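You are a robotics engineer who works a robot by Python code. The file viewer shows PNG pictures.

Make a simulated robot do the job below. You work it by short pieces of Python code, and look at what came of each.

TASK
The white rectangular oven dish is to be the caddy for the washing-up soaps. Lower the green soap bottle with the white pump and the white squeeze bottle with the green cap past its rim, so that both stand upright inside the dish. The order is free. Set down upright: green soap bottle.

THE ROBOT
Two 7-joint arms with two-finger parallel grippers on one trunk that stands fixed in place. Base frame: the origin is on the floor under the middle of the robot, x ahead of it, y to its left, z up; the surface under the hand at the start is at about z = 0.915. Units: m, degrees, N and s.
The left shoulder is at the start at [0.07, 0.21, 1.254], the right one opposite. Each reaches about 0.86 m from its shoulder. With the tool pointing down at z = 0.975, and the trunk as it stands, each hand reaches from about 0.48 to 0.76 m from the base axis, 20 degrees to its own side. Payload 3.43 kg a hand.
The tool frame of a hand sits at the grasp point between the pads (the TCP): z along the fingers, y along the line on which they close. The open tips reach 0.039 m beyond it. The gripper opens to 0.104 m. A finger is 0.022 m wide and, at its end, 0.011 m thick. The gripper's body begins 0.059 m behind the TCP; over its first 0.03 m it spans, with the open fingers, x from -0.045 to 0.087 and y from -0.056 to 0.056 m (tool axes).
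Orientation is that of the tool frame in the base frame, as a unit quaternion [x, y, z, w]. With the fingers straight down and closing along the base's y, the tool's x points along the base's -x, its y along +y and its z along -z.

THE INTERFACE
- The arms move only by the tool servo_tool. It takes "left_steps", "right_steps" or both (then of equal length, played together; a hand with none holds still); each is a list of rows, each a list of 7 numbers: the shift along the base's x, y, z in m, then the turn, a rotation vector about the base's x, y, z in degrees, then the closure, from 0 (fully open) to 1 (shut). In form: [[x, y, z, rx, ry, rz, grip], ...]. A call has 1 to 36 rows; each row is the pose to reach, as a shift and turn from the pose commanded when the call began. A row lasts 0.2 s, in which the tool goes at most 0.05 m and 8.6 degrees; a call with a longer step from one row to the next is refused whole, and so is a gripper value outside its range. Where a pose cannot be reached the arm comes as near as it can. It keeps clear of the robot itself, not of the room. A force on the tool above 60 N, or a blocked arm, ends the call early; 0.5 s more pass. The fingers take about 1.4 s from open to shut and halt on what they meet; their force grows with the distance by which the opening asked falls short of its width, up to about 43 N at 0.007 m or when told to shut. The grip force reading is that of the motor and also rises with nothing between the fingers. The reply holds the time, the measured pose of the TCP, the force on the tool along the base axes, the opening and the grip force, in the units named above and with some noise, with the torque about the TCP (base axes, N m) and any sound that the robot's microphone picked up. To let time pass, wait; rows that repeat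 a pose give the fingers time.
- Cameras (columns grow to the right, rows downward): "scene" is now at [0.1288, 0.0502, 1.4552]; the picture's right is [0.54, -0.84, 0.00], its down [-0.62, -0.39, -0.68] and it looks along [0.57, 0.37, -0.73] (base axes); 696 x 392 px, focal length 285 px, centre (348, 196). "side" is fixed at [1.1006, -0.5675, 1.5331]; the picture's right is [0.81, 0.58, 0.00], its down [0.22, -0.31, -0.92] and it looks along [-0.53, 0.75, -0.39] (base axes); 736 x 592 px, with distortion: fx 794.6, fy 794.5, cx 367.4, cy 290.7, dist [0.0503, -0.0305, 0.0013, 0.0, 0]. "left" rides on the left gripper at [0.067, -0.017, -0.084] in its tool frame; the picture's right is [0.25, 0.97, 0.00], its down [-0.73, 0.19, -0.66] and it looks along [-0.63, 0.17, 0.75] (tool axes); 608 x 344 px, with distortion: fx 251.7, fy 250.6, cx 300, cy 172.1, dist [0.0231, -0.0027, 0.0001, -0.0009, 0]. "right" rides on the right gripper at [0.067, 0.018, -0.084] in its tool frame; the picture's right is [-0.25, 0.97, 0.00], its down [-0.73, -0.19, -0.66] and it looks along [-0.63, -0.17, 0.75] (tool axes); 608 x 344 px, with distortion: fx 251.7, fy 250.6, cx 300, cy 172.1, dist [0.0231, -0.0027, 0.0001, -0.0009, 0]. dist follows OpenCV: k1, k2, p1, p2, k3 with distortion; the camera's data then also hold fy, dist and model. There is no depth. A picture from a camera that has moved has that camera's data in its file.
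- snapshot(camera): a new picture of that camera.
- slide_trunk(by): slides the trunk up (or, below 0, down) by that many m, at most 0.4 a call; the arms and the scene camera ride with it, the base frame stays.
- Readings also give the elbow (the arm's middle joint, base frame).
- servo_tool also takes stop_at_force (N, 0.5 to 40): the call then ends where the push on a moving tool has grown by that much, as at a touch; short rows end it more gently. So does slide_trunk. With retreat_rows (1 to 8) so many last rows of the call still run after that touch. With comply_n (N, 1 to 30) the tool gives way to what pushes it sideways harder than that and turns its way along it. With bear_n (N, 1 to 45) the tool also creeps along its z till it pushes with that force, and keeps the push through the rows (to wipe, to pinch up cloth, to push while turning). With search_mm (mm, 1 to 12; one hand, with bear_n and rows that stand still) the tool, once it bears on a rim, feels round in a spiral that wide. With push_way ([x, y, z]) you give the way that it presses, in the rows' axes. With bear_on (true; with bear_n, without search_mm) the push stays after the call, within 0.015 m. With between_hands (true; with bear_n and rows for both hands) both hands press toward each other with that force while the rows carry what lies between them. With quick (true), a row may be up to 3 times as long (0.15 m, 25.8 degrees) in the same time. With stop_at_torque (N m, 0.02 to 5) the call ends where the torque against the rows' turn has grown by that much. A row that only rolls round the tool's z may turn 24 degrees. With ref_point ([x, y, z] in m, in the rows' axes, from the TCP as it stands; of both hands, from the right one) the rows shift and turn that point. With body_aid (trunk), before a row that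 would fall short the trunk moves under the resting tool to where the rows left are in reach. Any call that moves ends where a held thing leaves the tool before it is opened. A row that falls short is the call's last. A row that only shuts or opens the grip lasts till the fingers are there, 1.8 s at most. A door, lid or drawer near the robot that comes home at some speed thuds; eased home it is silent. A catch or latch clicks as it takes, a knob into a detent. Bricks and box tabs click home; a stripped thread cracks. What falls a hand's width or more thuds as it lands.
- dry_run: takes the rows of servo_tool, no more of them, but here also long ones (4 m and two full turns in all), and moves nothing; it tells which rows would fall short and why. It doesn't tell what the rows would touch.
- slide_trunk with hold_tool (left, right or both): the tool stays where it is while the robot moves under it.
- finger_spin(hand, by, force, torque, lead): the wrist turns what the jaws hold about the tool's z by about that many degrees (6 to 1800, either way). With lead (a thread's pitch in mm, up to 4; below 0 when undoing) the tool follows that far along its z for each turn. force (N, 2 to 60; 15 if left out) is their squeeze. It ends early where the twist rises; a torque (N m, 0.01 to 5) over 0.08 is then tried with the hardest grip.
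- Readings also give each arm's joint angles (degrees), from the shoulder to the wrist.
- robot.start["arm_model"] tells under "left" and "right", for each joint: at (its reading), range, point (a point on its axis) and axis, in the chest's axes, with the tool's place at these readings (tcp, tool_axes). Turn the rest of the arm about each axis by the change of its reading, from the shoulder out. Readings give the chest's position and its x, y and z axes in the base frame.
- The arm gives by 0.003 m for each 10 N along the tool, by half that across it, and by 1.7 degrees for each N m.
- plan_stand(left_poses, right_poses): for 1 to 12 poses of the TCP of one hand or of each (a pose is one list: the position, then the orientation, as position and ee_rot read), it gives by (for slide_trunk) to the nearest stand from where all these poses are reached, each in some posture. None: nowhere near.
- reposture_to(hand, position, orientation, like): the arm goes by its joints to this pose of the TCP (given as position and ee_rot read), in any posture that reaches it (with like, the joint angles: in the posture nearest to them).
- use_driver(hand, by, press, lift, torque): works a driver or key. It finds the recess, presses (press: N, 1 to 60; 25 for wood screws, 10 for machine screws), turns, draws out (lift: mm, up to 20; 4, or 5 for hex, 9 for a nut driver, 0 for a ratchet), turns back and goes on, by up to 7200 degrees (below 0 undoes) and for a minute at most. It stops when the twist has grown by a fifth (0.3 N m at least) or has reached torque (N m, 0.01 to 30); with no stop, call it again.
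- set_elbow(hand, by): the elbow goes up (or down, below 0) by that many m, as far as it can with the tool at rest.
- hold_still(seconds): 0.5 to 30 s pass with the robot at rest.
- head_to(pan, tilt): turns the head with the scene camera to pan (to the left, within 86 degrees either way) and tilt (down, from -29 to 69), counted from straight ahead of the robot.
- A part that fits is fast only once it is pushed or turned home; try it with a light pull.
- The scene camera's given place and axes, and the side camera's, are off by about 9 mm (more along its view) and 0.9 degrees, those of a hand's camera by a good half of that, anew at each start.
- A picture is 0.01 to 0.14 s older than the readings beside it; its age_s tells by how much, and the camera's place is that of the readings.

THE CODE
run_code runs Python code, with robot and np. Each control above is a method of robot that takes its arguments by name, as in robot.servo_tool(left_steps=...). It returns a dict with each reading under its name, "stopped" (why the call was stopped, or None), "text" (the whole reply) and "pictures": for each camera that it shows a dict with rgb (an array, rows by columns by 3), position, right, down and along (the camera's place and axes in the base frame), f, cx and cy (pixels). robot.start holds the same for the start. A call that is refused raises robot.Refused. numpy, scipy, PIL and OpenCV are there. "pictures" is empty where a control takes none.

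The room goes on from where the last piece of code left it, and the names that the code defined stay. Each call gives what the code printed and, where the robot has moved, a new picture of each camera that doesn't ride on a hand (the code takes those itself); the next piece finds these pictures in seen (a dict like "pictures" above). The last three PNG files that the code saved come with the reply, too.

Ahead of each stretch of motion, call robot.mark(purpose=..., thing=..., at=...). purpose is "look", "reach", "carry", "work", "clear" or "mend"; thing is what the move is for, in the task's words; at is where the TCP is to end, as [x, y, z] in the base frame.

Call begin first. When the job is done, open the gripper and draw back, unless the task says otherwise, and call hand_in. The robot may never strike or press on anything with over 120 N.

Request:
begin()

```text
The code runs in /workdir/runs/start0.
t: 0.0
left_position: [0.3329, 0.3811, 1.2219]
left_ee_rot: [-0.001, 1.0, 0.0, 0.0]
left_force: [-0.8, 0.0, 0.3]
left_ft_torque: [0.0, -0.01, 0.0]
left_grip_width: 0.1039
left_grip_force: 0.1
left_joint angles: [-0.9, 131.6, 20.4, 125.1, -75.6, 43.0, 139.0]
left_elbow: [0.1027, 0.4683, 1.4947]
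right_position: [0.4457, 0.0234, 1.2653]
right_ee_rot: [0.0, 1.0, 0.0, 0.0]
right_force: [0.5, -0.5, -0.1]
right_ft_torque: [-0.01, 0.0, 0.0]
right_grip_width: 0.1037
right_grip_force: 0.1
right_joint angles: [137.3, 0.8, -102.4, 85.1, -83.7, 48.0, 171.7]
right_elbow: [0.3127, -0.1885, 1.5112]
trunk travel left (down, up): [-0.749, 0.191]
chest position: [0.0048, 0.0014, 1.2527]
chest axes: [[1.0, 0.0004, -0.0029], [-0.0004, 1.0, -0.0018], [0.0029, 0.0018, 1.0]]
head pan, tilt: [32.5, 46.9]
at 0 s; pictures: scene, side
```

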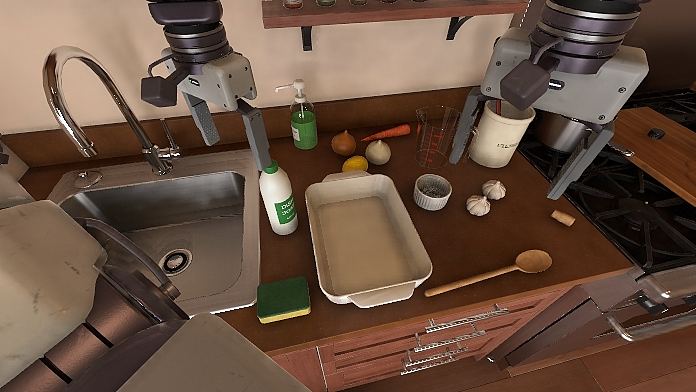

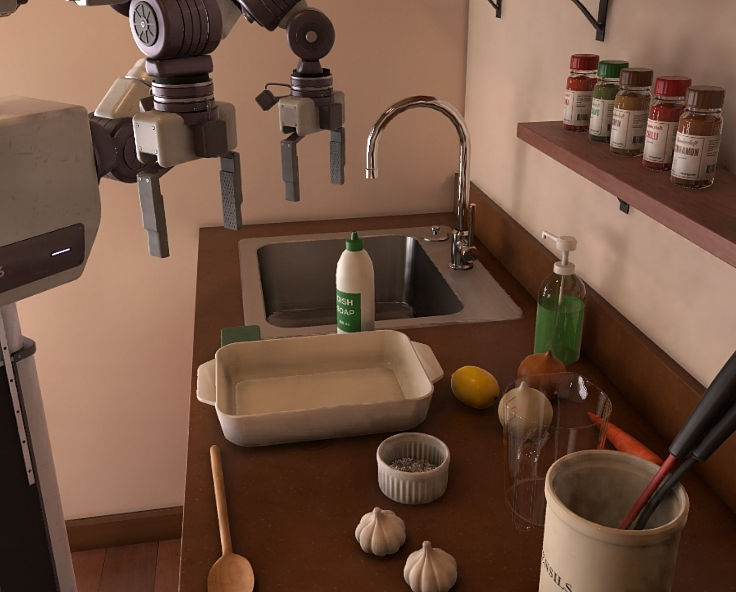

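```python
import numpy as np, cv2
from PIL import Image
print(robot.start.keys())
P=robot.start['pictures']
for k,v in P.items():
    print(k,{a:b for a,b in v.items() if a!='rgb'})
print(robot.start['arm_model'])
S={}
for c in ['scene','side','left','right']:
    r=robot.snapshot(camera=c)
    S[c]=r['pictures'][c]
    print(c,{a:b for a,b in S[c].items() if a!='rgb'})
def crop(pic,box,s,name):
    im=Image.fromarray(pic['rgb']).crop(box)
    im=im.resize((im.width*s,im.height*s),Image.BICUBIC); im.save(name)
crop(S['scene'],(230,60,470,330),4,'a.png')
Image.fromarray(np.vstack([S['left']['rgb'],S['right']['rgb']])).resize((1216,1376),Image.BICUBIC).save('b.png')
crop(S['side'],(180,200,620,470),3,'c.png')
```

```text
dict_keys(['stopped', 'text', 't', 'left_position', 'left_ee_rot', 'left_force', 'left_ft_torque', 'left_grip_width', 'left_grip_force', 'left_joint angles', 'left_elbow', 'right_position', 'right_ee_rot', 'right_force', 'right_ft_torque', 'right_grip_width', 'right_grip_force', 'right_joint angles', 'right_elbow', 'trunk travel left (down, up)', 'chest position', 'chest axes', 'head pan, tilt', 'pictures', 'arm_model'])
scene {'position': array([0.1288, 0.0502, 1.4552]), 'right': array([ 0.5376, -0.8432,  0.    ]), 'down': array([-0.6181, -0.3941, -0.6801]), 'along': array([ 0.5735,  0.3657, -0.7331]), 'f': 284.6, 'cx': 348.0, 'cy': 196.0, 'age_s': 0.021}
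right {'position': array([0.3773, 0.041 , 1.3493]), 'right': array([ 0.2518,  0.9678, -0.0018]), 'down': array([ 0.7298, -0.1886,  0.6571]), 'along': array([ 0.6356, -0.1667, -0.7538]), 'f': 251.7, 'cx': 300.0, 'cy': 172.1, 'fy': 250.6, 'dist': array([ 0.0231, -0.0027,  0.0001, -0.0009,  0.    ]), 'model': 'radial', 'age_s': 0.037}
left {'position': array([0.2652, 0.3622, 1.3061]), 'right': array([-2.536e-01,  9.673e-01,  5.000e-04]), 'down': array([0.7292, 0.1908, 0.6572]), 'along': array([ 0.6356,  0.167 , -0.7537]), 'f': 251.7, 'cx': 300.0, 'cy': 172.1, 'fy': 250.6, 'dist': array([ 0.0231, -0.0027,  0.0001, -0.0009,  0.    ]), 'model': 'radial', 'age_s': 0.04}
side {'position': array([ 1.1006, -0.5675,  1.5331]), 'right': array([0.815 , 0.5795, 0.    ]), 'down': array([ 0.2232, -0.3139, -0.9228]), 'along': array([-0.5348,  0.7521, -0.3852]), 'f': 794.6, 'cx': 367.4, 'cy': 290.7, 'fy': 794.5, 'dist': array([ 0.0503, -0.0305,  0.0013,  0.    ,  0.    ]), 'model': 'radial', 'age_s': 0.106}
{'left': {'at': [-0.91, 131.59, 20.36, 125.07, -75.62, 43.05, 138.97], 'range': [[-66.0, 170.0], [-23.0, 147.0], [-147.0, 147.0], [2.0, 144.0], [-84.0, 84.0], [-115.0, 115.0], [-172.0, 172.0]], 'point': [[0.0664, 0.1365, 0.0007], [0.0664, 0.2072, 0.0008], [0.0673, 0.2868, 0.0717], [0.0979, 0.4654, 0.2445], [0.2852, 0.3419, 0.2253], [0.3245, 0.376, 0.1702], [0.3248, 0.3762, 0.1152]], 'axis': [[0.0, -1.0, -0.0018], [0.9999, 0.0, -0.0129], [-0.0086, -0.7467, -0.6651], [0.3388, 0.6236, -0.7045], [-0.5475, -0.4782, -0.6867], [-0.6571, 0.7538, -0.0011], [-0.0049, -0.0028, 1.0]], 'slides': [False, False, False, False, False, False, False], 'tcp': [0.3255, 0.3766, -0.0293], 'tool_axes': [[-1.0, -0.0008, -0.0049], [-0.0008, 1.0, 0.0028], [0.0049, 0.0028, -1.0]]}, 'right': {'at': [137.33, 0.81,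 -102.39, 85.14, -83.67, 47.96, 171.71], 'range': [[-66.0, 170.0], [-23.0, 147.0], [-147.0, 147.0], [2.0, 144.0], [-84.0, 84.0], [-115.0, 115.0], [-172.0, 172.0]], 'point': [[0.0664, -0.1411, 0.0002], [0.0664, -0.2118, 0.0], [0.1383, -0.2135, 0.0786], [0.3114, -0.1877, 0.2578], [0.3814, 0.0262, 0.2647], [0.4373, 0.0183, 0.2143], [0.4376, 0.0184, 0.1593]], 'axis': [[0.0, -1.0, -0.0018], [0.7372, 0.0012, -0.6757], [0.6756, -0.0155, 0.7371], [-0.7179, 0.2134, 0.6626], [0.659, -0.0982, 0.7457], [0.1437, 0.9896, 0.0033], [0.005, 0.0026, -1.0]], 'slides': [False, False, False, False, False, False, False], 'tcp': [0.4383, 0.0188, 0.0148], 'tool_axes': [[-1.0, -0.0005, -0.005], [-0.0005, 1.0, 0.0026], [0.005, 0.0026, -1.0]]}}
scene {'position': array([0.1288, 0.0502, 1.4552]), 'right': array([ 0.5376, -0.8432,  0.    ]), 'down': array([-0.6181, -0.3941, -0.6801]), 'along': array([ 0.5735,  0.3657, -0.7331]), 'f': 284.6, 'cx': 348.0, 'cy': 196.0, 'age_s': 0.021}
side {'position': array([ 1.1006, -0.5675,  1.5331]), 'right': array([0.815 , 0.5795, 0.    ]), 'down': array([ 0.2232, -0.3139, -0.9228]), 'along': array([-0.5348,  0.7521, -0.3852]), 'f': 794.6, 'cx': 367.4, 'cy': 290.7, 'fy': 794.5, 'dist': array([ 0.0503, -0.0305,  0.0013,  0.    ,  0.    ]), 'model': 'radial', 'age_s': 0.106}
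left {'position': array([0.2652, 0.3622, 1.3061]), 'right': array([-2.536e-01,  9.673e-01,  5.000e-04]), 'down': array([0.7292, 0.1908, 0.6572]), 'along': array([ 0.6356,  0.167 , -0.7537]), 'f': 251.7, 'cx': 300.0, 'cy': 172.1, 'fy': 250.6, 'dist': array([ 0.0231, -0.0027,  0.0001, -0.0009,  0.    ]), 'model': 'radial', 'age_s': 0.04}
right {'position': array([0.3773, 0.041 , 1.3493]), 'right': array([ 0.2518,  0.9678, -0.0018]), 'down': array([ 0.7298, -0.1886,  0.6571]), 'along': array([ 0.6356, -0.1667, -0.7538]), 'f': 251.7, 'cx': 300.0, 'cy': 172.1, 'fy': 250.6, 'dist': array([ 0.0231, -0.0027,  0.0001, -0.0009,  0.    ]), 'model': 'radial', 'age_s': 0.037}
at 0 s; pictures: a.png, b.png, c.png
```

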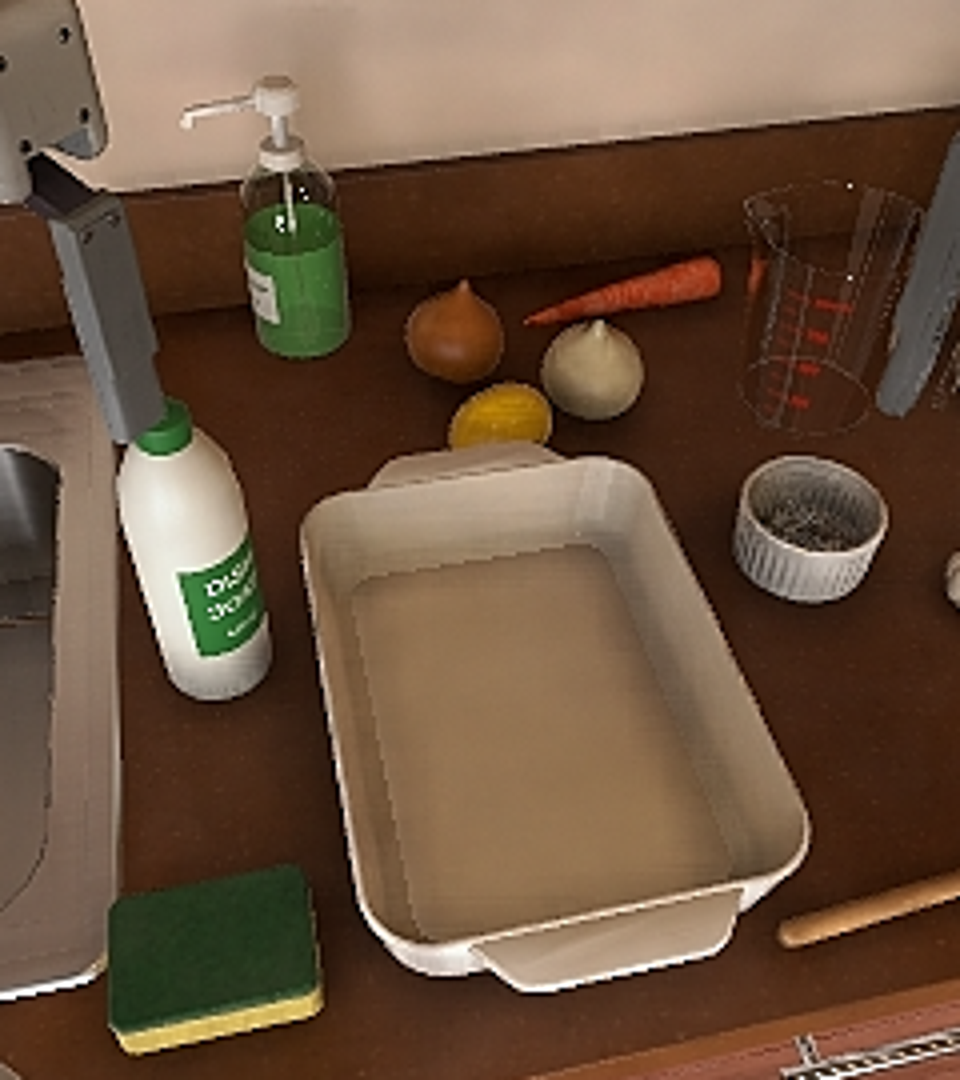

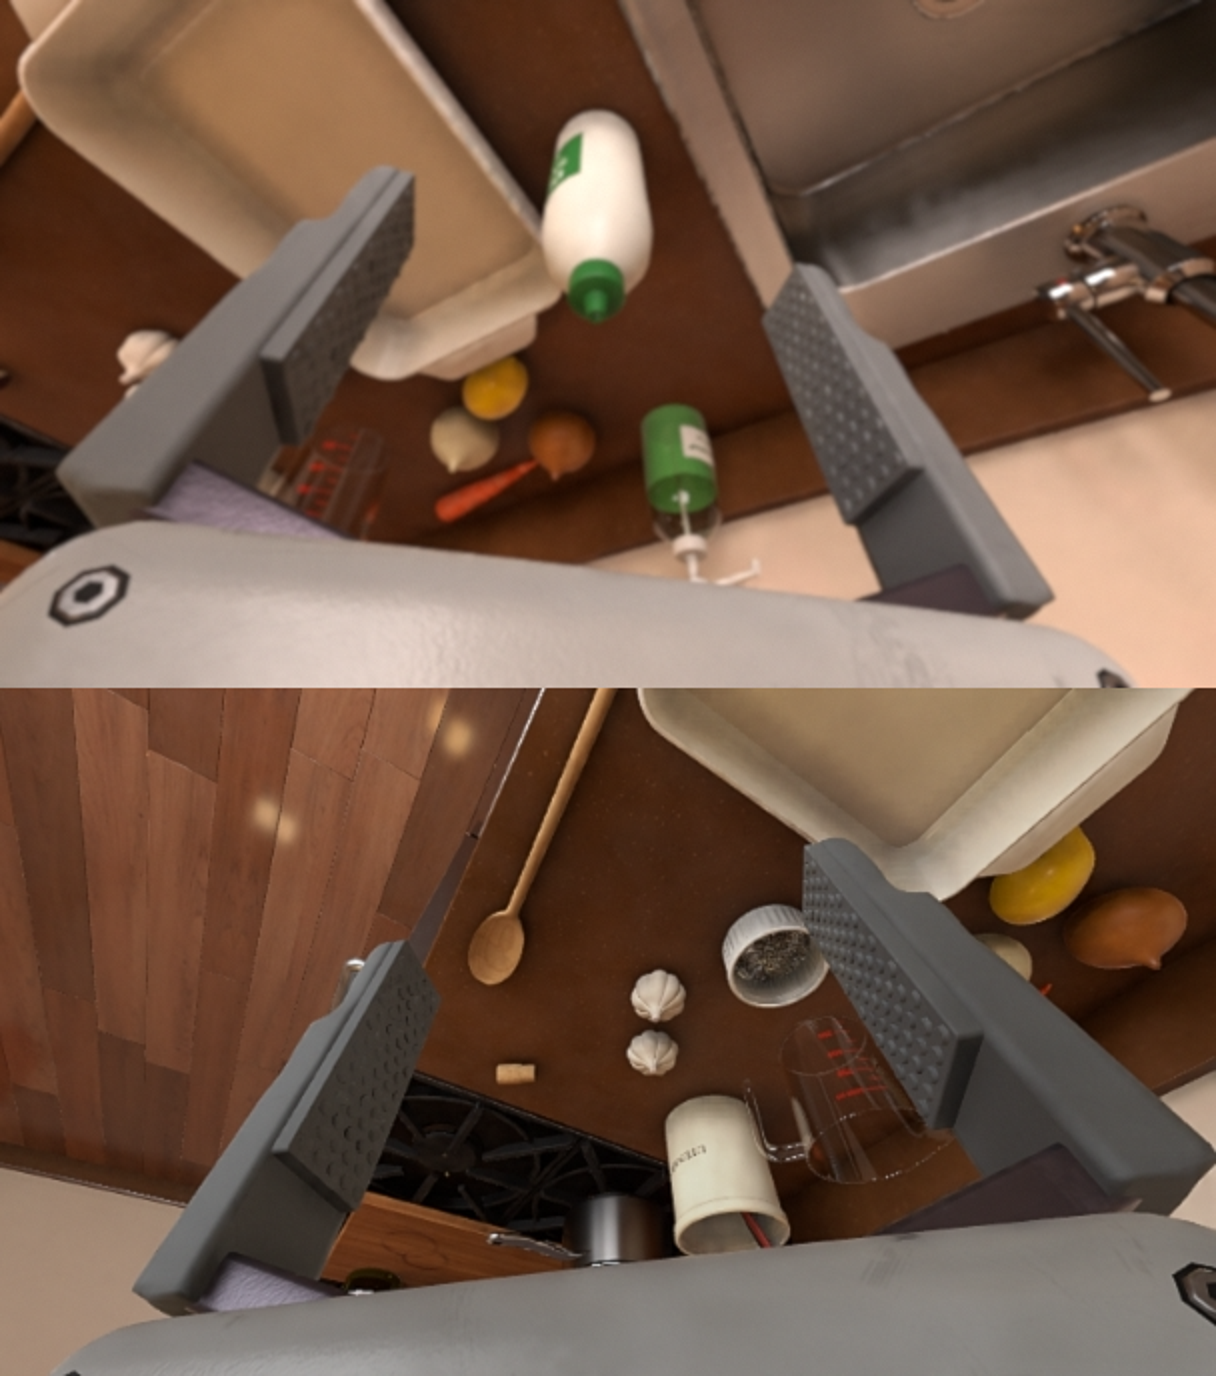

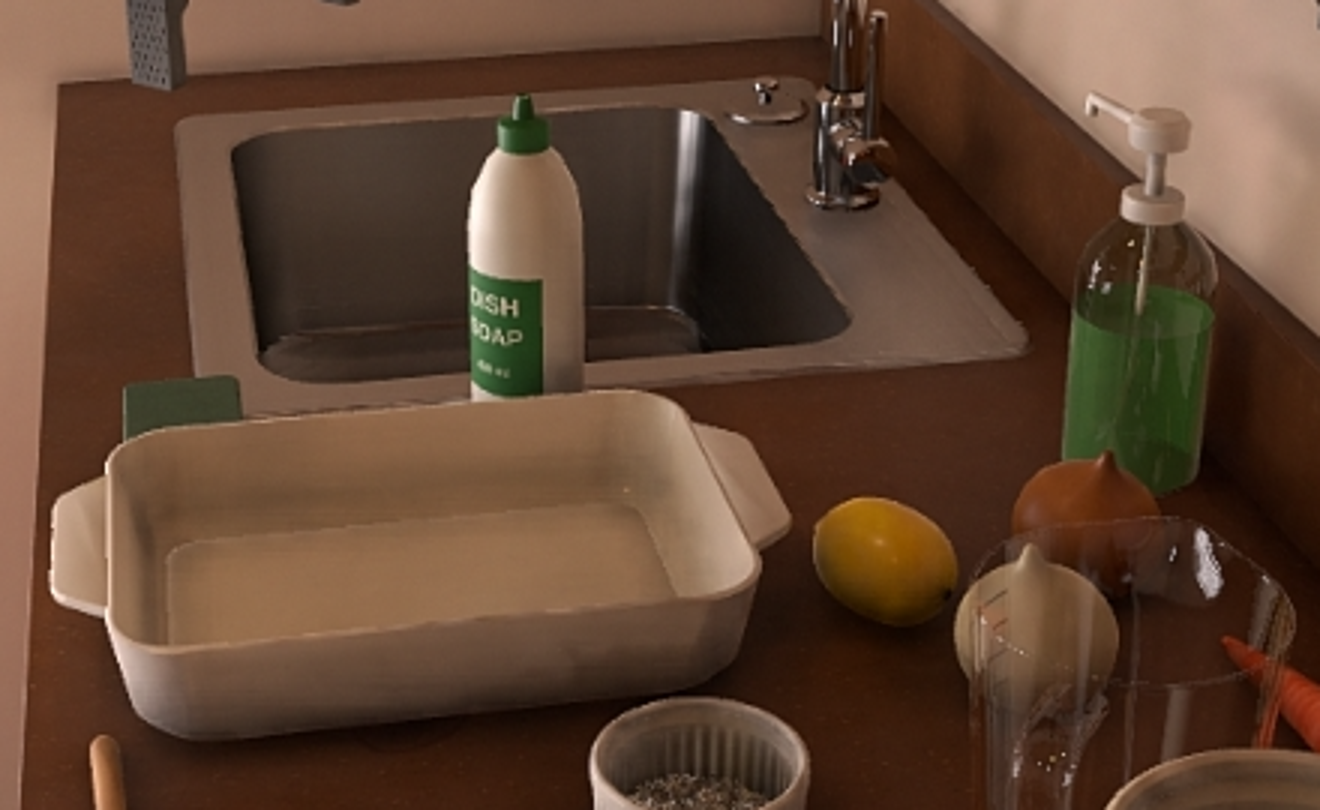

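```python
from scipy.spatial.transform import Rotation as R
def Kd(p):
    K=np.array([[p['f'],0,p['cx']],[0,p.get('fy',p['f']),p['cy']],[0,0,1.]])
    return K,np.array(p.get('dist',np.zeros(5)),float)
def Rm(p): return np.array([p['right'],p['down'],p['along']]).T
def ray(p,u,v):
    K,d=Kd(p)
    n=cv2.undistortPoints(np.array([[[u,v]]],float),K,d)[0,0]
    w=Rm(p)@np.array([n[0],n[1],1]); return np.array(p['position']),w/np.linalg.norm(w)
def proj(p,X):
    K,d=Kd(p); X=np.atleast_2d(X).astype(float)
    c=(X-p['position'])@Rm(p)
    return cv2.projectPoints(c,np.zeros(3),np.zeros(3),K,d)[0][:,0]
def onz(p,u,v,z):
    o,w=ray(p,u,v); return o+w*(z-o[2])/w[2]
def tri(obs):
    A=np.zeros((3,3));b=np.zeros(3);rs=[]
    for p,u,v in obs:
        o,w=ray(p,u,v);M=np.eye(3)-np.outer(w,w);A+=M;b+=M@o;rs.append((o,M))
    X=np.linalg.solve(A,b)
    return X.round(4),[round(float(np.linalg.norm(M@(X-o))),4) for o,M in rs]
sc=lambda x,y:(S['scene'],230+x/4-.5,60+y/4-.5)
sd=lambda x,y:(S['side'],180+x/3-.5,200+y/3-.5)
lf=lambda x,y:(S['left'],x/2-.5,y/2-.5)
rt=lambda x,y:(S['right'],x/2-.5,(y-688)/2-.5)
print('white tip',tri([sd(523,96),lf(597,311)]))
print('white cap',tri([sd(523,135),lf(596,282),sc(163,428)]))
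print('pump top',tri([sd(1160,115),sc(276,84)]))
print('collar',tri([sd(1152,204),sc(281,154),lf(689,546)]))
print('nozzle',tri([sd(1092,110),sc(186,124),lf(756,562)]))
print('onion tip',tri([sd(1107,453),sc(464,281),lf(556,480),rt(1157,967)]))
print('w onion tip',tri([sd(1030,546),sc(599,322),lf(452,472)]))
print('lemon',tri([sd(885,561),sc(500,421),lf(495,387),rt(1042,872)]))
crop(S['side'],(440,0,736,330),4,'a.png')
crop(S['scene'],(20,0,560,200),3,'b.png')
crop(S['side'],(0,0,400,300),3,'c.png')
```

```text
white tip (array([0.3908, 0.3935, 1.1357]), [0.0002, 0.0002])
white cap (array([0.3905, 0.3912, 1.1102]), [0.0046, 0.003, 0.0072])
pump top (array([0.6735, 0.5536, 1.1258]), [0.0111, 0.0111])
collar (array([0.673 , 0.5543, 1.0775]), [0.0106, 0.0113, 0.0019])
nozzle (array([0.6229, 0.5874, 1.1109]), [0.0096, 0.0109, 0.0018])
onion tip (array([0.7142, 0.4283, 0.9977]), [0.0084, 0.0114, 0.0054, 0.0088])
w onion tip (array([0.7198, 0.3259, 0.9993]), [0.0053, 0.0114, 0.0065])
lemon (array([0.6368, 0.3501, 0.952 ]), [0.0055, 0.006, 0.0058, 0.007])
at 0 s; pictures: a.png, b.png, c.png
```

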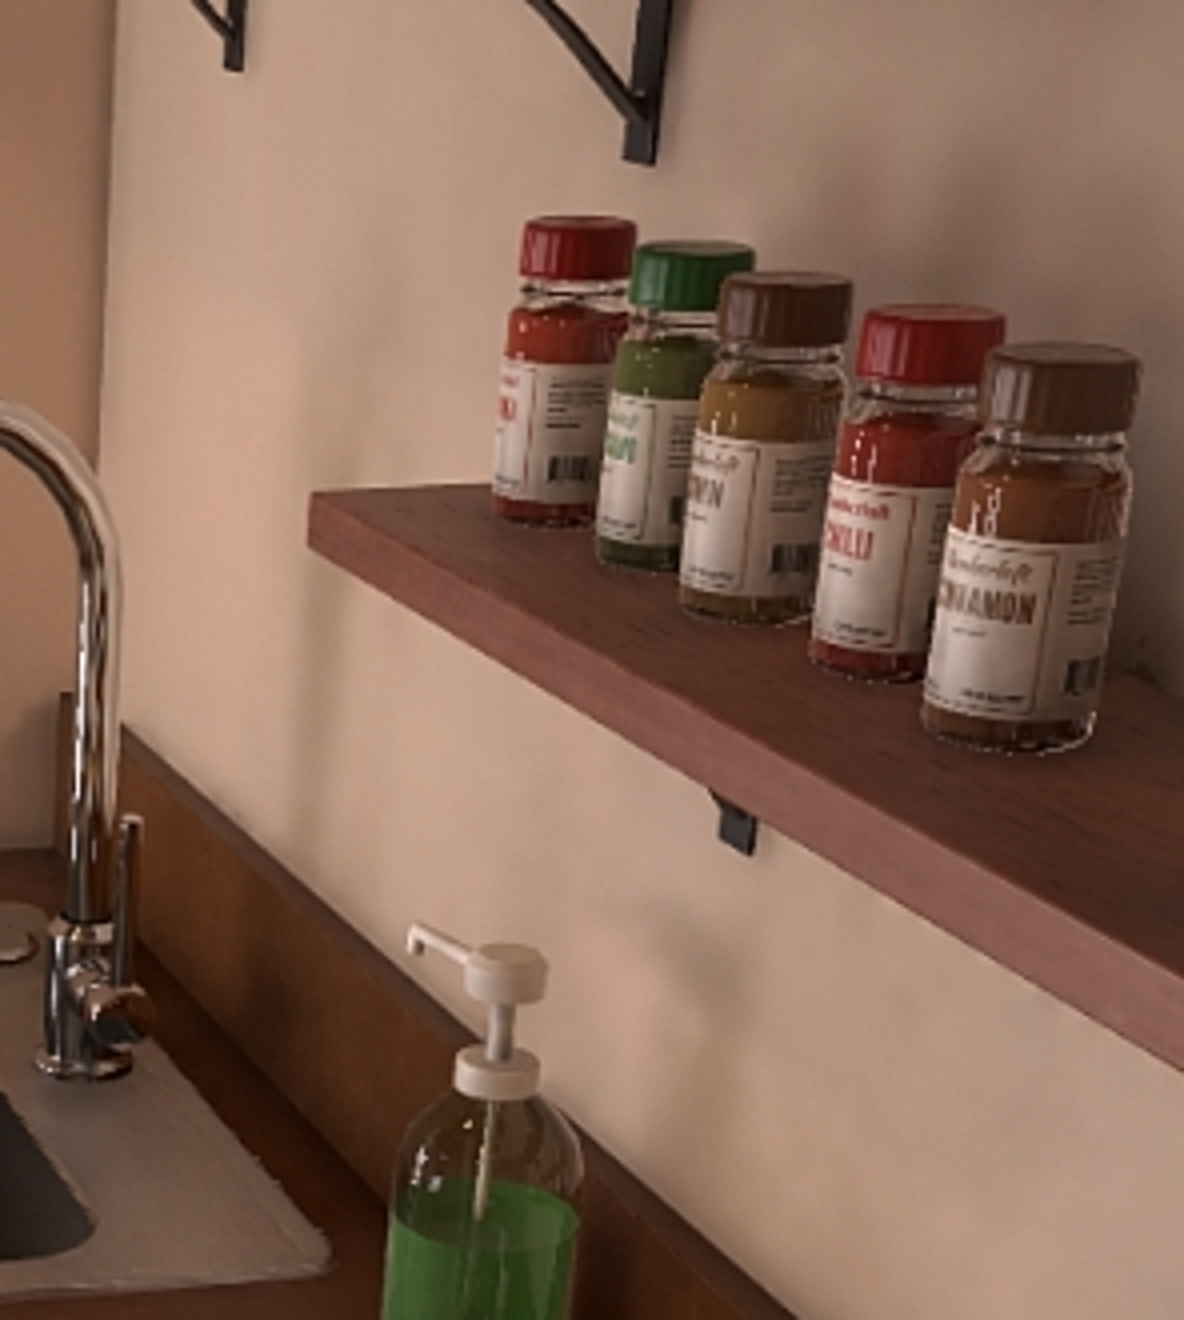

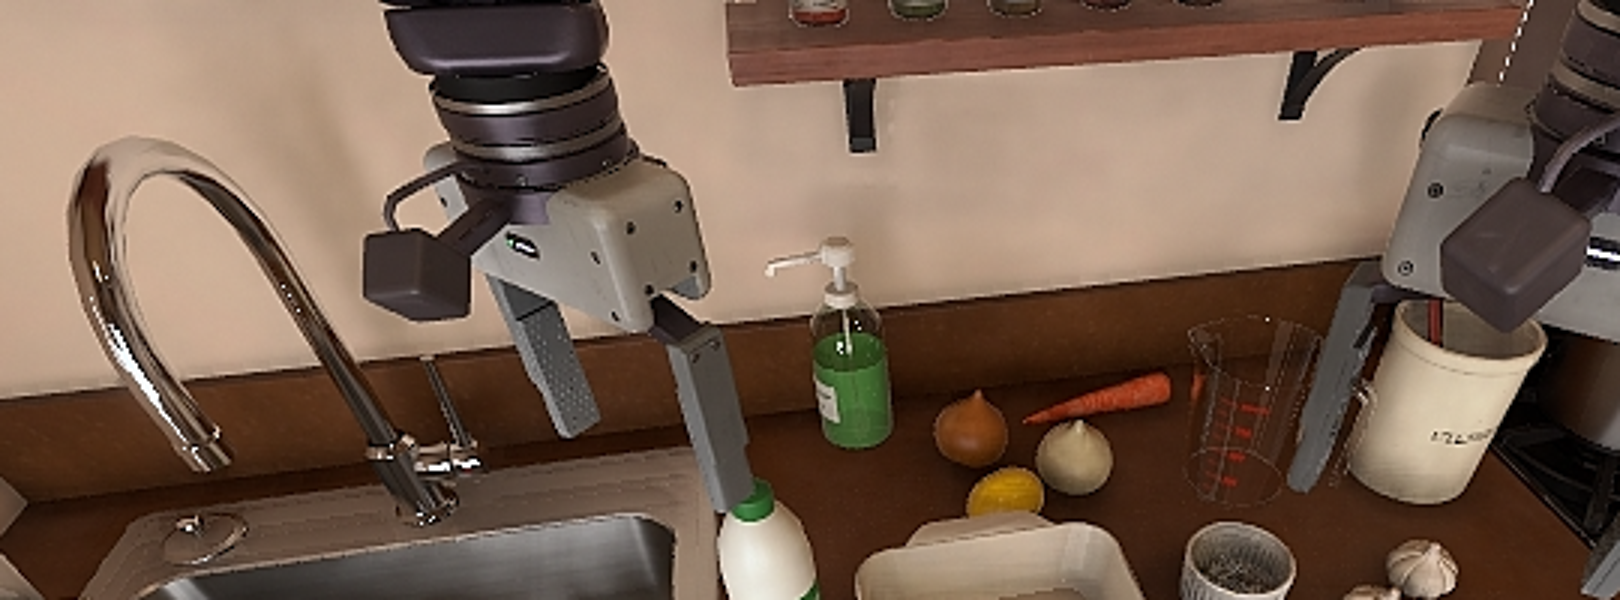

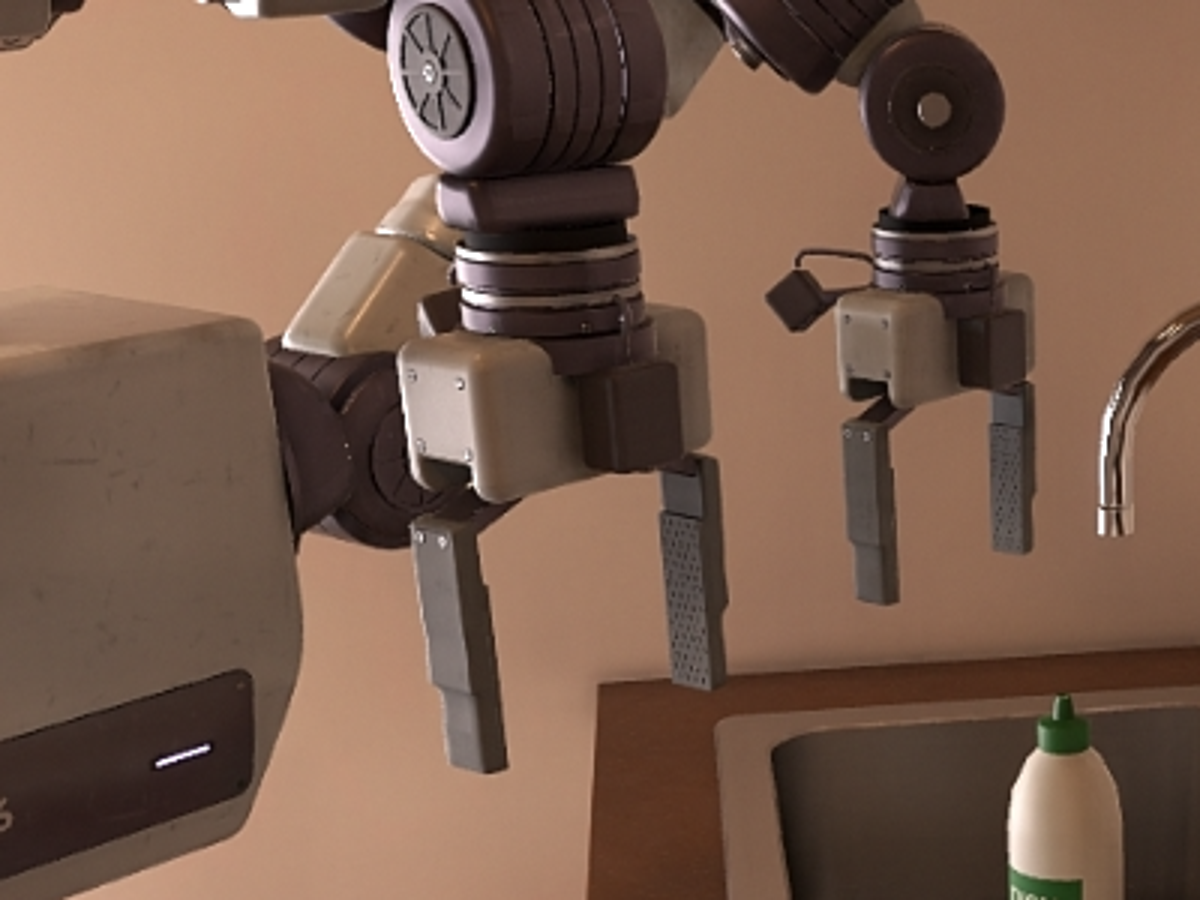

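```python
from scipy.optimize import least_squares
def N(name,x0,y0,s): return lambda x,y:(name,x0+x/s-.5,y0+y/s-.5)
a=N('scene',230,60,4); d=N('side',180,200,3); l=N('left',0,0,2); r_=N('right',0,-344,2)
a2=N('scene',20,0,3); d2=N('side',440,0,4); d3=N('side',0,0,3); a1=N('scene',0,0,1); d1=N('side',0,0,1)
pts={
'wtip':[d(523,96),l(597,311)],
'wcap':[d(523,135),l(596,282),a(163,428)],
'pump':[d(1160,115),a(276,84)],
'collar':[d(1152,204),a(281,154),l(689,546)],
'nozzle':[d(1092,110),a(186,124),l(756,562)],
'onion':[d(1107,453),a(464,281),l(556,480),r_(1157,967)],
'wonion':[d(1030,546),a(599,322),l(452,472)],
'lemon':[d(885,561),a(500,421),l(495,387),r_(1042,872)],
'shelf_b':[d2(308,546),a2(733,85)],
'shelf_t':[d2(312,493),a2(729,54)],
'bracket':[d2(737,853),a2(862,151)],
'lever':[d2(132,818),a2(428,357),l(1160,395)],
'spout':[d3(1115,534),a2(212,462)],
'carrot':[d(1224,640),a(526,323),l(536,463)],
'spoon_end':[d(105,742),a(788,934)],
'garlic1':[d1(378,509),a1(484,197),r_(659,1008)],
'garlic2':[d1(427,543),a1(498,182),r_(652,1066)],
'ramekin':[d1(413,452),a(813,505),r_(777,965)],
}
known=[(d3(879,601),[0.3329,0.3811-.0575,1.1829]),(d3(1012,551),[0.3329,0.3811+.0575,1.1829]),
(d3(479,768),[0.4457,0.0234-.0575,1.2263]),(d3(698,686),[0.4457,0.0234+.0575,1.2263]),
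(a2(580,429),[0.3329,0.3811+.0575,1.1829]),(a2(734,503),[0.3329,0.3811-.0575,1.1829]),(a2(1302,484),[0.4457,0.0234+.0575,1.2263])]
cams=['scene','side','left','right']
def adj(p,x):
    q=dict(p);Q=R.from_rotvec(x[3:]).as_matrix()
    q['position']=p['position']+x[:3]
    for k in ['right','down','along']: q[k]=Q@p[k]
    return q
names=list(pts)
X0=np.array([tri([(S[c],u,v) for c,u,v in pts[n]])[0] for n in names])
def res(x):
    C={c:adj(S[c],x[6*i:6*i+6]) for i,c in enumerate(cams)};X=x[24:].reshape(-1,3);o=[]
    for i,c in enumerate(cams):
        k=1 if i<2 else .55
        o+=list(x[6*i:6*i+3]/(.006*k))+list(x[6*i+3:6*i+6]/(np.radians(.55)*k))
    for n,Xn in zip(names,X):
        for c,u,v in pts[n]: o+=list((proj(C[c],Xn)[0]-[u,v])/.8)
    for (c,u,v),Xn in known: o+=list((proj(C[c],np.array(Xn))[0]-[u,v])/1.5)
    return np.array(o)
sol=least_squares(res,np.r_[np.zeros(24),X0.ravel()],loss='soft_l1',x_scale=.01)
C={c:adj(S[c],sol.x[6*i:6*i+6]) for i,c in enumerate(cams)}
for i,c in enumerate(cams): print(c,sol.x[6*i:6*i+3].round(4),np.degrees(sol.x[6*i+3:6*i+6]).round(2))
W=dict(zip(names,sol.x[24:].reshape(-1,3)))
for n in names: print(n,W[n].round(4),[(proj(C[c],W[n])[0]-[u,v]).round(1).tolist() for c,u,v in pts[n]])
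for (c,u,v),Xn in known: print(c,(proj(C[c],np.array(Xn))[0]-[u,v]).round(1))
```

```text
scene [-0.0032 -0.0055  0.0084] [ 0.02 -0.65 -0.09]
side [-0.0001 -0.0036 -0.002 ] [-0.44 -0.09 -0.44]
left [ 0.0003 -0.0012  0.001 ] [ 0.11  0.35 -0.23]
right [0.0051 0.0013 0.0014] [-0.13 -0.45  0.6 ]
wtip [0.3979 0.394  1.125 ] [[0.1, -0.1], [-0.0, -0.1]]
wcap [0.3977 0.3933 1.103 ] [[-0.1, 0.1], [-0.1, 0.4], [-0.4, 0.7]]
pump [0.6849 0.5543 1.1243] [[-0.1, 0.2], [-0.1, -0.4]]
collar [0.6843 0.5562 1.0734] [[-0.4, 0.9], [0.2, -0.1], [0.5, 1.1]]
nozzle [0.6336 0.5906 1.1066] [[-0.1, 0.2], [0.2, 0.1], [0.2, 0.2]]
onion [0.7226 0.4285 0.9947] [[0.5, -0.1], [0.3, -0.2], [-1.0, 0.0], [0.1, -2.1]]
wonion [0.7305 0.3224 0.9952] [[0.2, -0.2], [0.1, -0.2], [-0.2, -0.7]]
lemon [0.645  0.3502 0.9471] [[0.1, -0.8], [-0.1, 1.5], [0.4, -0.5], [-0.3, 0.8]]
shelf_b [0.593  0.549  1.2719] [[-0.0, 0.0], [-0.0, -0.0]]
shelf_t [0.5935 0.5478 1.2916] [[-0.1, 0.4], [-0.1, -0.5]]
bracket [0.76   0.5784 1.1722] [[0.1, -0.3], [0.1, 0.5]]
lever [0.4092 0.7733 1.0772] [[0.0, -0.1], [-0.1, -0.1], [-0.1, -0.1]]
spout [0.2271 0.6887 1.1222] [[0.1, -0.3], [0.1, 0.3]]
carrot [0.7936 0.4143 0.9218] [[0.1, -0.2], [0.4, -0.4], [0.0, -1.1]]
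spoon_end [0.4192 0.0443 0.9251] [[-0.2, 0.1], [-0.2, -0.3]]
garlic1 [0.6977 0.021  0.965 ] [[-0.0, -0.0], [-1.2, 0.5], [-0.4, 1.0]]
garlic2 [0.7716 0.0024 0.9674] [[-0.2, 0.1], [0.2, -0.1], [0.5, 0.1]]
ramekin [0.6717 0.1355 0.9645] [[-0.1, 0.1], [0.3, -0.2], [0.3, -0.1]]
side [-0.4  0.1]
side [0.6 0.2]
side [-0.5  0.2]
side [ 0.5 -0.2]
scene [-0.3 -0.3]
scene [-0.2 -0.1]
scene [ 1.4 -0.6]
at 0 s; pictures: none, as the robot has not moved
```

```python
def T(o): return (C[o[0]],o[1],o[2])
for z in (0.97,0.98,0.99):
    print('rim z',z)
    print(' scene',[onz(*T(a(*p)),z)[:2].round(3).tolist() for p in [(301,530),(352,880),(440,946),(750,882),(808,825),(650,490),(590,456),(345,492)]])
    print(' side',[onz(*T(d(*p)),z)[:2].round(3).tolist() for p in [(610,391),(180,427),(107,470),(105,610),(190,651),(700,598),(759,560),(688,415)]])
print('floor scene',[onz(*T(a(*p)),.921)[:2].round(3).tolist() for p in [(352,585),(598,545),(735,878),(418,935)]])
print('floor side',[onz(*T(d(*p)),.921)[:2].round(3).tolist() for p in [(632,502),(168,548)]])
print('counter edge',[onz(*T(d1(*p)),.915)[:2].round(3).tolist() for p in [(200,228),(180,590),(455,212)]],[onz(*T(a1(*p)),.915)[:2].round(3).tolist() for p in [(270,352),(632,267)]])
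print('splash foot',[onz(*T(a(*p)),.915)[:2].round(3).tolist() for p in [(0,335),(400,290),(740,250)]])
print('tap base',tri([T(d(842,197)),T(a2(428,503)),T(l(1108,232))]))
def cyl(im,p,c,r,z0,z1,box,s,col=(0,255,255)):
    t=np.linspace(0,2*np.pi,40)
    for z in (z0,z1):
        q=(proj(p,np.c_[c[0]+r*np.cos(t),c[1]+r*np.sin(t),z+0*t])+.5-box[:2])*s
        cv2.polylines(im,[q.astype(np.int32)],True,col,1)
def view(p,box,s,cyls):
    im=np.array(Image.fromarray(p['rgb']).crop(box).resize(((box[2]-box[0])*s,(box[3]-box[1])*s),Image.BICUBIC))
    for cc in cyls: cyl(im,p,*cc,np.array(box),s)
    return im
cy=[((.3977,.3933),.031,.915,1.05),((.6845,.5555),.035,.915,1.025)]
Image.fromarray(view(C['scene'],(240,65,350,245),6,cy)).save('a.png')
Image.fromarray(view(C['side'],(310,215,610,385),5,cy)).save('b.png')
Image.fromarray(view(C['left'],(250,40,400,300),5,cy)).save('c.png')
```

```text
rim z 0.97
 scene [[0.476, 0.388], [0.309, 0.226], [0.305, 0.173], [0.409, 0.068], [0.452, 0.056], [0.622, 0.226], [0.629, 0.273], [0.517, 0.385]]
 side [[0.457, 0.39], [0.296, 0.227], [0.299, 0.171], [0.395, 0.073], [0.451, 0.07], [0.611, 0.234], [0.615, 0.279], [0.507, 0.389]]
rim z 0.98
 scene [[0.469, 0.381], [0.306, 0.222], [0.301, 0.171], [0.403, 0.068], [0.445, 0.056], [0.612, 0.222], [0.619, 0.268], [0.509, 0.379]]
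 side [[0.468, 0.373], [0.31, 0.213], [0.313, 0.158], [0.408, 0.062], [0.462, 0.058], [0.619, 0.22], [0.624, 0.264], [0.517, 0.372]]
rim z 0.99
 scene [[0.462, 0.374], [0.302, 0.218], [0.298, 0.168], [0.397, 0.067], [0.438, 0.056], [0.602, 0.219], [0.609, 0.263], [0.501, 0.372]]
 side [[0.48, 0.355], [0.325, 0.198], [0.327, 0.144], [0.42, 0.05], [0.474, 0.047], [0.628, 0.206], [0.632, 0.249], [0.528, 0.355]]
floor scene [[0.49, 0.364], [0.605, 0.249], [0.435, 0.078], [0.322, 0.198]]
floor side [[0.486, 0.368], [0.316, 0.192]]
counter edge [[-0.292, 0.704], [0.565, -0.152], [0.156, 1.168]] [[0.176, 0.235], [0.72, -0.308]]
splash foot [[0.556, 0.765], [0.782, 0.532], [0.996, 0.316]]
tap base (array([0.3626, 0.8226, 0.9242]), [0.0014, 0.003, 0.0024])
at 0 s; pictures: a.png, b.png, c.png
```

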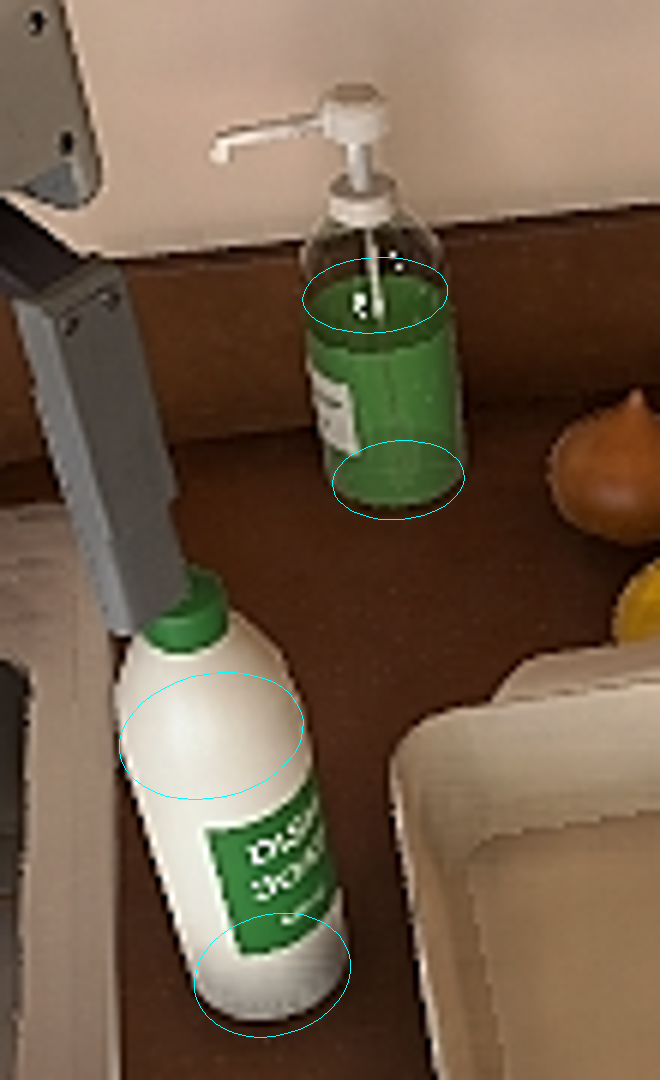

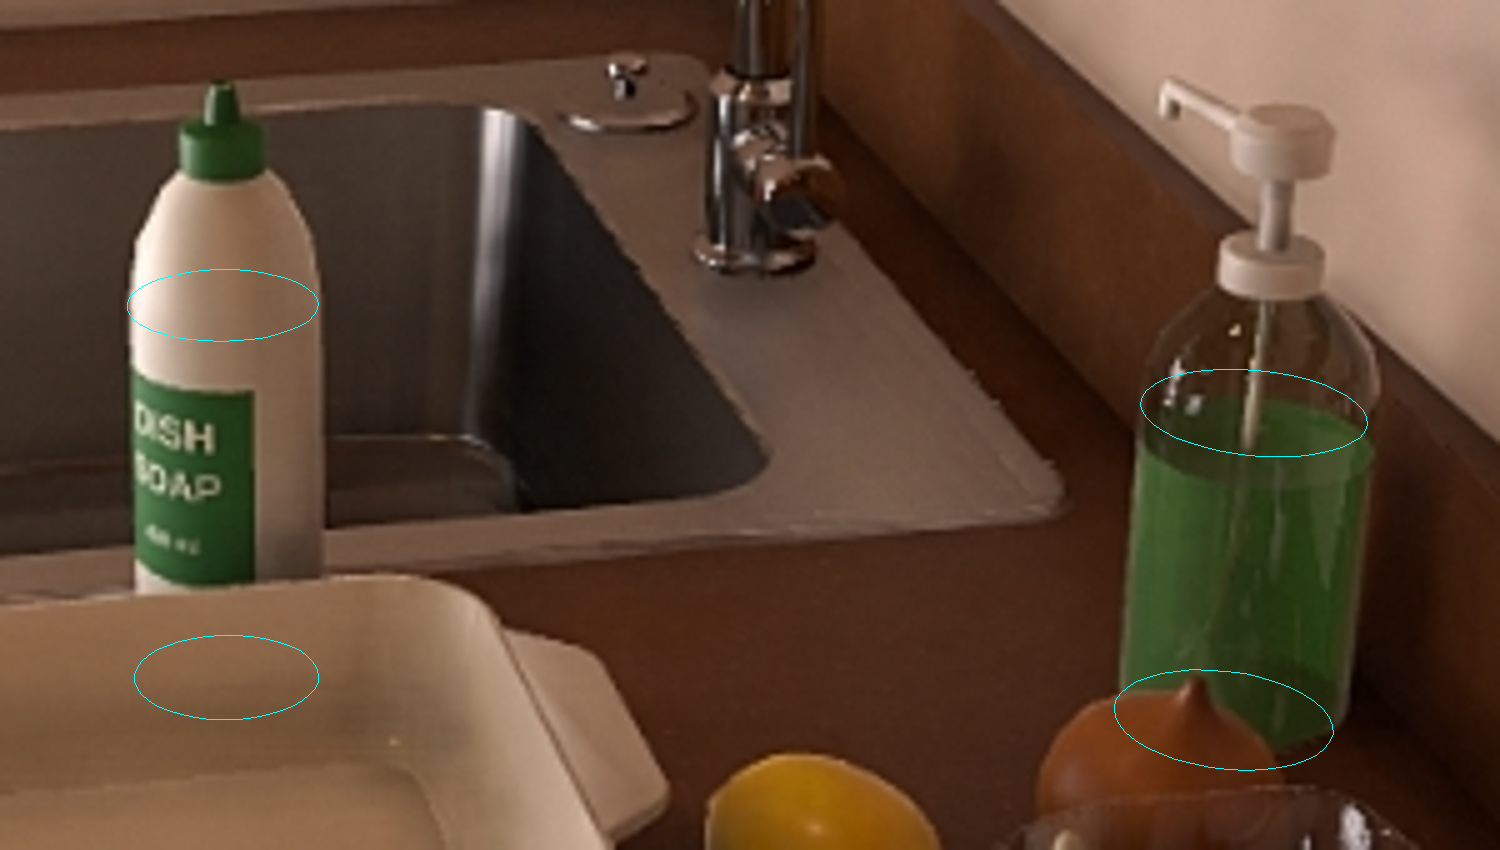

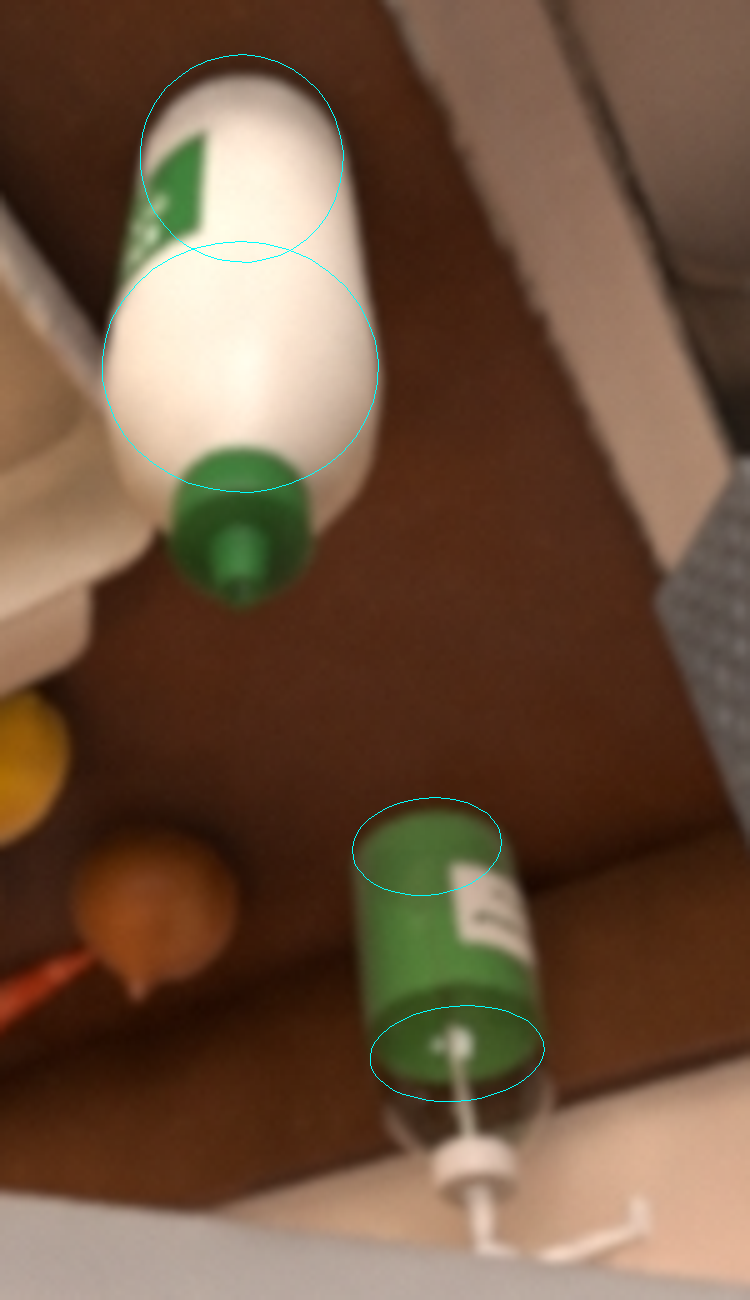

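```python
nv=np.array([1,1,0])/2**.5; tv=np.array([-1,1,0])/2**.5; Z=np.array([0,0,1.])
def NT(n,t,z): return n*nv+t*tv+z*Z
Rdown=R.from_quat([0,1,0,0])
def ori(yaw,pitch): # pitch below horizontal; 90 = straight down
    return R.from_euler('z',yaw,degrees=True)*R.from_euler('y',-(90-pitch),degrees=True)*Rdown
cmd_p=np.array(robot.start['left_position']); cmd_R=R.from_quat(robot.start['left_ee_rot'])
def row(p,Rr,g): return [*map(float,np.array(p)-cmd_p),*map(float,(Rr*cmd_R.inv()).as_rotvec(degrees=True)),float(g)]
for y0,y1 in [(0,0),(0,-45),(-20,-70),(20,45)]:
    wp=NT(.412,-.165,0)
    way=[([.398,.394,1.18],ori(y0,90)),([.398,.394,1.078],ori(y0,90)),([.398,.394,1.165],ori(y0,90)),(wp+1.165*Z,ori(y1,90)),(wp+1.08*Z,ori(y1,90)),(wp+1.19*Z,ori(y1,90)),
     ([.52,.38,1.18],ori(10,65)),([.61,.512,1.09],ori(30,42)),([.673,.549,1.018],ori(30,42)),([.64,.52,1.11],ori(25,42)),(NT(.54,-.15,1.11),ori(-25,42)),(NT(.54,-.15,1.02),ori(-25,42)),(NT(.51,-.07,1.11),ori(-25,42))]
    print(y0,y1,robot.dry_run(left_steps=[row(p,q,0) for p,q in way])['text'])
```

```text
0 0 left hand would fall short: row 4, 5, 6, 13 (row 4: joint 5, 7 at its end (1 is at the shoulder); short by 0.033 m and 0.0 degrees; the last pose is in reach with the trunk moved by 0.05 m; with body_aid the robot looks for a place from which the rows are in reach)
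0 -45 left hand would fall short: row 13 (row 13: joint 4 at its end (1 is at the shoulder); short by 0.022 m and 0.0 degrees; the last pose is in reach with the trunk moved by 0.05 m; with body_aid the robot looks for a place from which the rows are in reach)
-20 -70 left hand would fall short: row 13 (row 13: joint 4 at its end (1 is at the shoulder); short by 0.022 m and 0.0 degrees; the last pose is in reach with the trunk moved by 0.05 m; with body_aid the robot looks for a place from which the rows are in reach)
20 45 left hand would fall short: row 4, 5, 6, 7, 13 (row 4: joint 7 at its end (1 is at the shoulder); short by 0.169 m and 19.0 degrees; the last pose is in reach with the trunk moved by 0.05 m; with body_aid the robot looks for a place from which the rows are in reach)
at 0 s; pictures: scene, side
```

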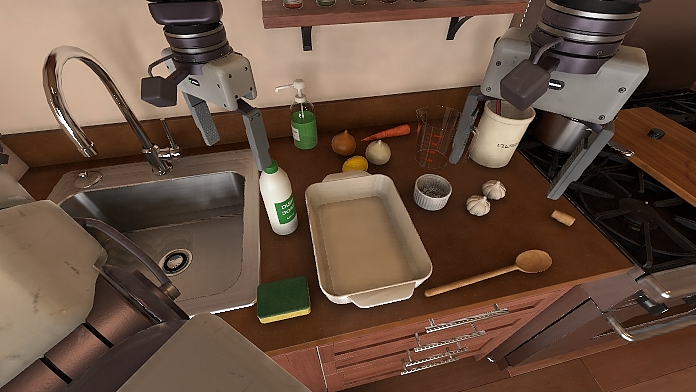

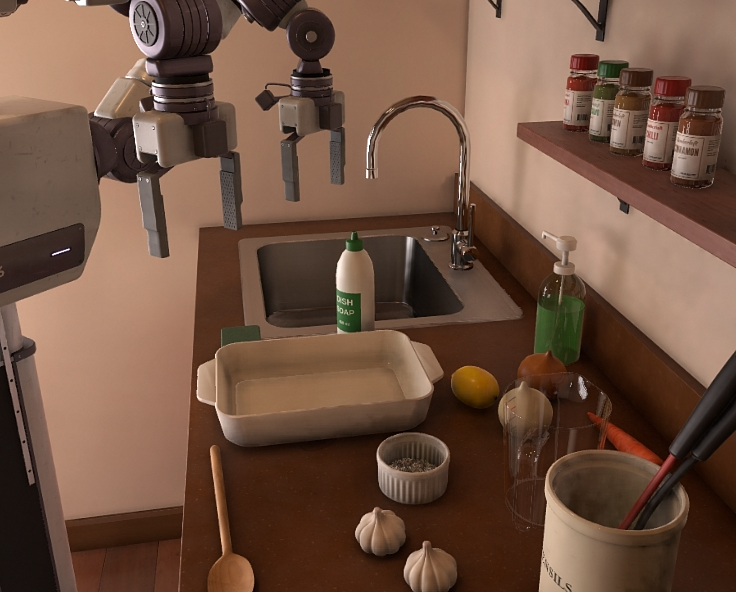

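```python
AM=robot.start['arm_model']['left']
cp=np.array(robot.start['chest position']); cA=np.array(robot.start['chest axes']).T
def fk(q):
    Rr=np.eye(3);t=np.zeros(3);J=[]
    for i in range(7):
        p=np.array(AM['point'][i]);ax=np.array(AM['axis'][i])
        J.append(cp+cA@(Rr@p+t))
        Q=R.from_rotvec(ax*np.radians(q[i]-AM['at'][i])).as_matrix()
        t=t+Rr@(p-Q@p);Rr=Rr@Q
    return cp+cA@(Rr@np.array(AM['tcp'])+t),cA@Rr@np.array(AM['tool_axes']).T,np.array(J)
rg=np.array(AM['range'])
def ik(p,Rr,q0):
    def f(q):
        P_,M,J=fk(q)
        return np.r_[(P_-p)*1000,R.from_matrix(M@Rr.as_matrix().T).as_rotvec(degrees=True)*3,(q-q0)*.005,((q-rg.mean(1))/(np.ptp(rg,axis=1)/2))**8*.5]
    s=least_squares(f,np.clip(q0,rg[:,0]+.1,rg[:,1]-.1),bounds=(rg[:,0],rg[:,1]))
    return s.x,np.abs(s.fun[:6]).max()
q=np.array(AM['at'])
wp=NT(.415,-.17,0)
way=[([.398,.394,1.17],ori(-20,90)),([.398,.394,1.078],ori(-20,90)),([.398,.394,1.165],ori(-20,90)),(wp+1.165*Z,ori(-65,90)),(wp+1.08*Z,ori(-65,90)),(wp+1.195*Z,ori(-65,90)),
     ([.52,.38,1.18],ori(-10,65)),([.61,.512,1.09],ori(30,42)),([.673,.549,1.018],ori(30,42)),([.64,.52,1.11],ori(25,42)),(NT(.54,-.145,1.11),ori(-22,42)),(NT(.54,-.145,1.02),ori(-22,42)),(NT(.515,-.085,1.07),ori(-22,42))]
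for p,o in way:
    q,e=ik(np.array(p),o,q);print(np.round(p,3),q.round(),round(e,2),'elbow',fk(q)[2][3].round(3))
print(robot.dry_run(left_steps=[row(p,q,0) for p,q in way])['text'])
```

```text
[0.398 0.394 1.17 ] [-17. 133.  19. 115. -67.  35. 116.] 0.0 elbow [0.17  0.461 1.484]
[0.398 0.394 1.078] [-28. 127.  19. 120. -61.  21. 121.] 0.0 elbow [0.201 0.485 1.437]
[0.398 0.394 1.165] [-17. 133.  19. 115. -67.  34. 117.] 0.0 elbow [0.172 0.463 1.481]
[0.414 0.173 1.165] [-45. 147.  67. 123. -73.  33. 112.] 0.01 elbow [0.299 0.38  1.467]
[0.414 0.173 1.08 ] [-57. 146.  66. 127. -70.  19. 116.] 0.01 elbow [0.337 0.384 1.413]
[0.414 0.173 1.195] [-42. 147.  69. 120. -76.  38. 109.] 0.01 elbow [0.29  0.378 1.478]
[0.52 0.38 1.18] [-34. 121.  46. 107. -67.  14. 125.] 0.0 elbow [0.201 0.501 1.409]
[0.61  0.512 1.09 ] [-51. 122.  35.  97. -45. -26. 151.] 0.0 elbow [0.243 0.501 1.362]
[0.673 0.549 1.018] [-65. 135.  21.  75. -23. -14. 154.] 0.0 elbow [0.316 0.453 1.339]
[0.64 0.52 1.11] [-47. 127.  25.  90. -35. -16. 146.] 0.0 elbow [0.255 0.483 1.388]
[0.484 0.279 1.11 ] [-31. 112.  27. 137. -33. -20. 123.] 0.0 elbow [0.17  0.532 1.365]
[0.484 0.279 1.02 ] [-48. 115.  18. 133.  -8. -30. 106.] 0.0 elbow [0.208 0.527 1.338]
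[0.424 0.304 1.07 ] [-12. 117. -16. 143.  -5. -25. 106.] 0.0 elbow [0.133 0.528 1.398]
every row is in reach
at 0 s; pictures: scene, side
```

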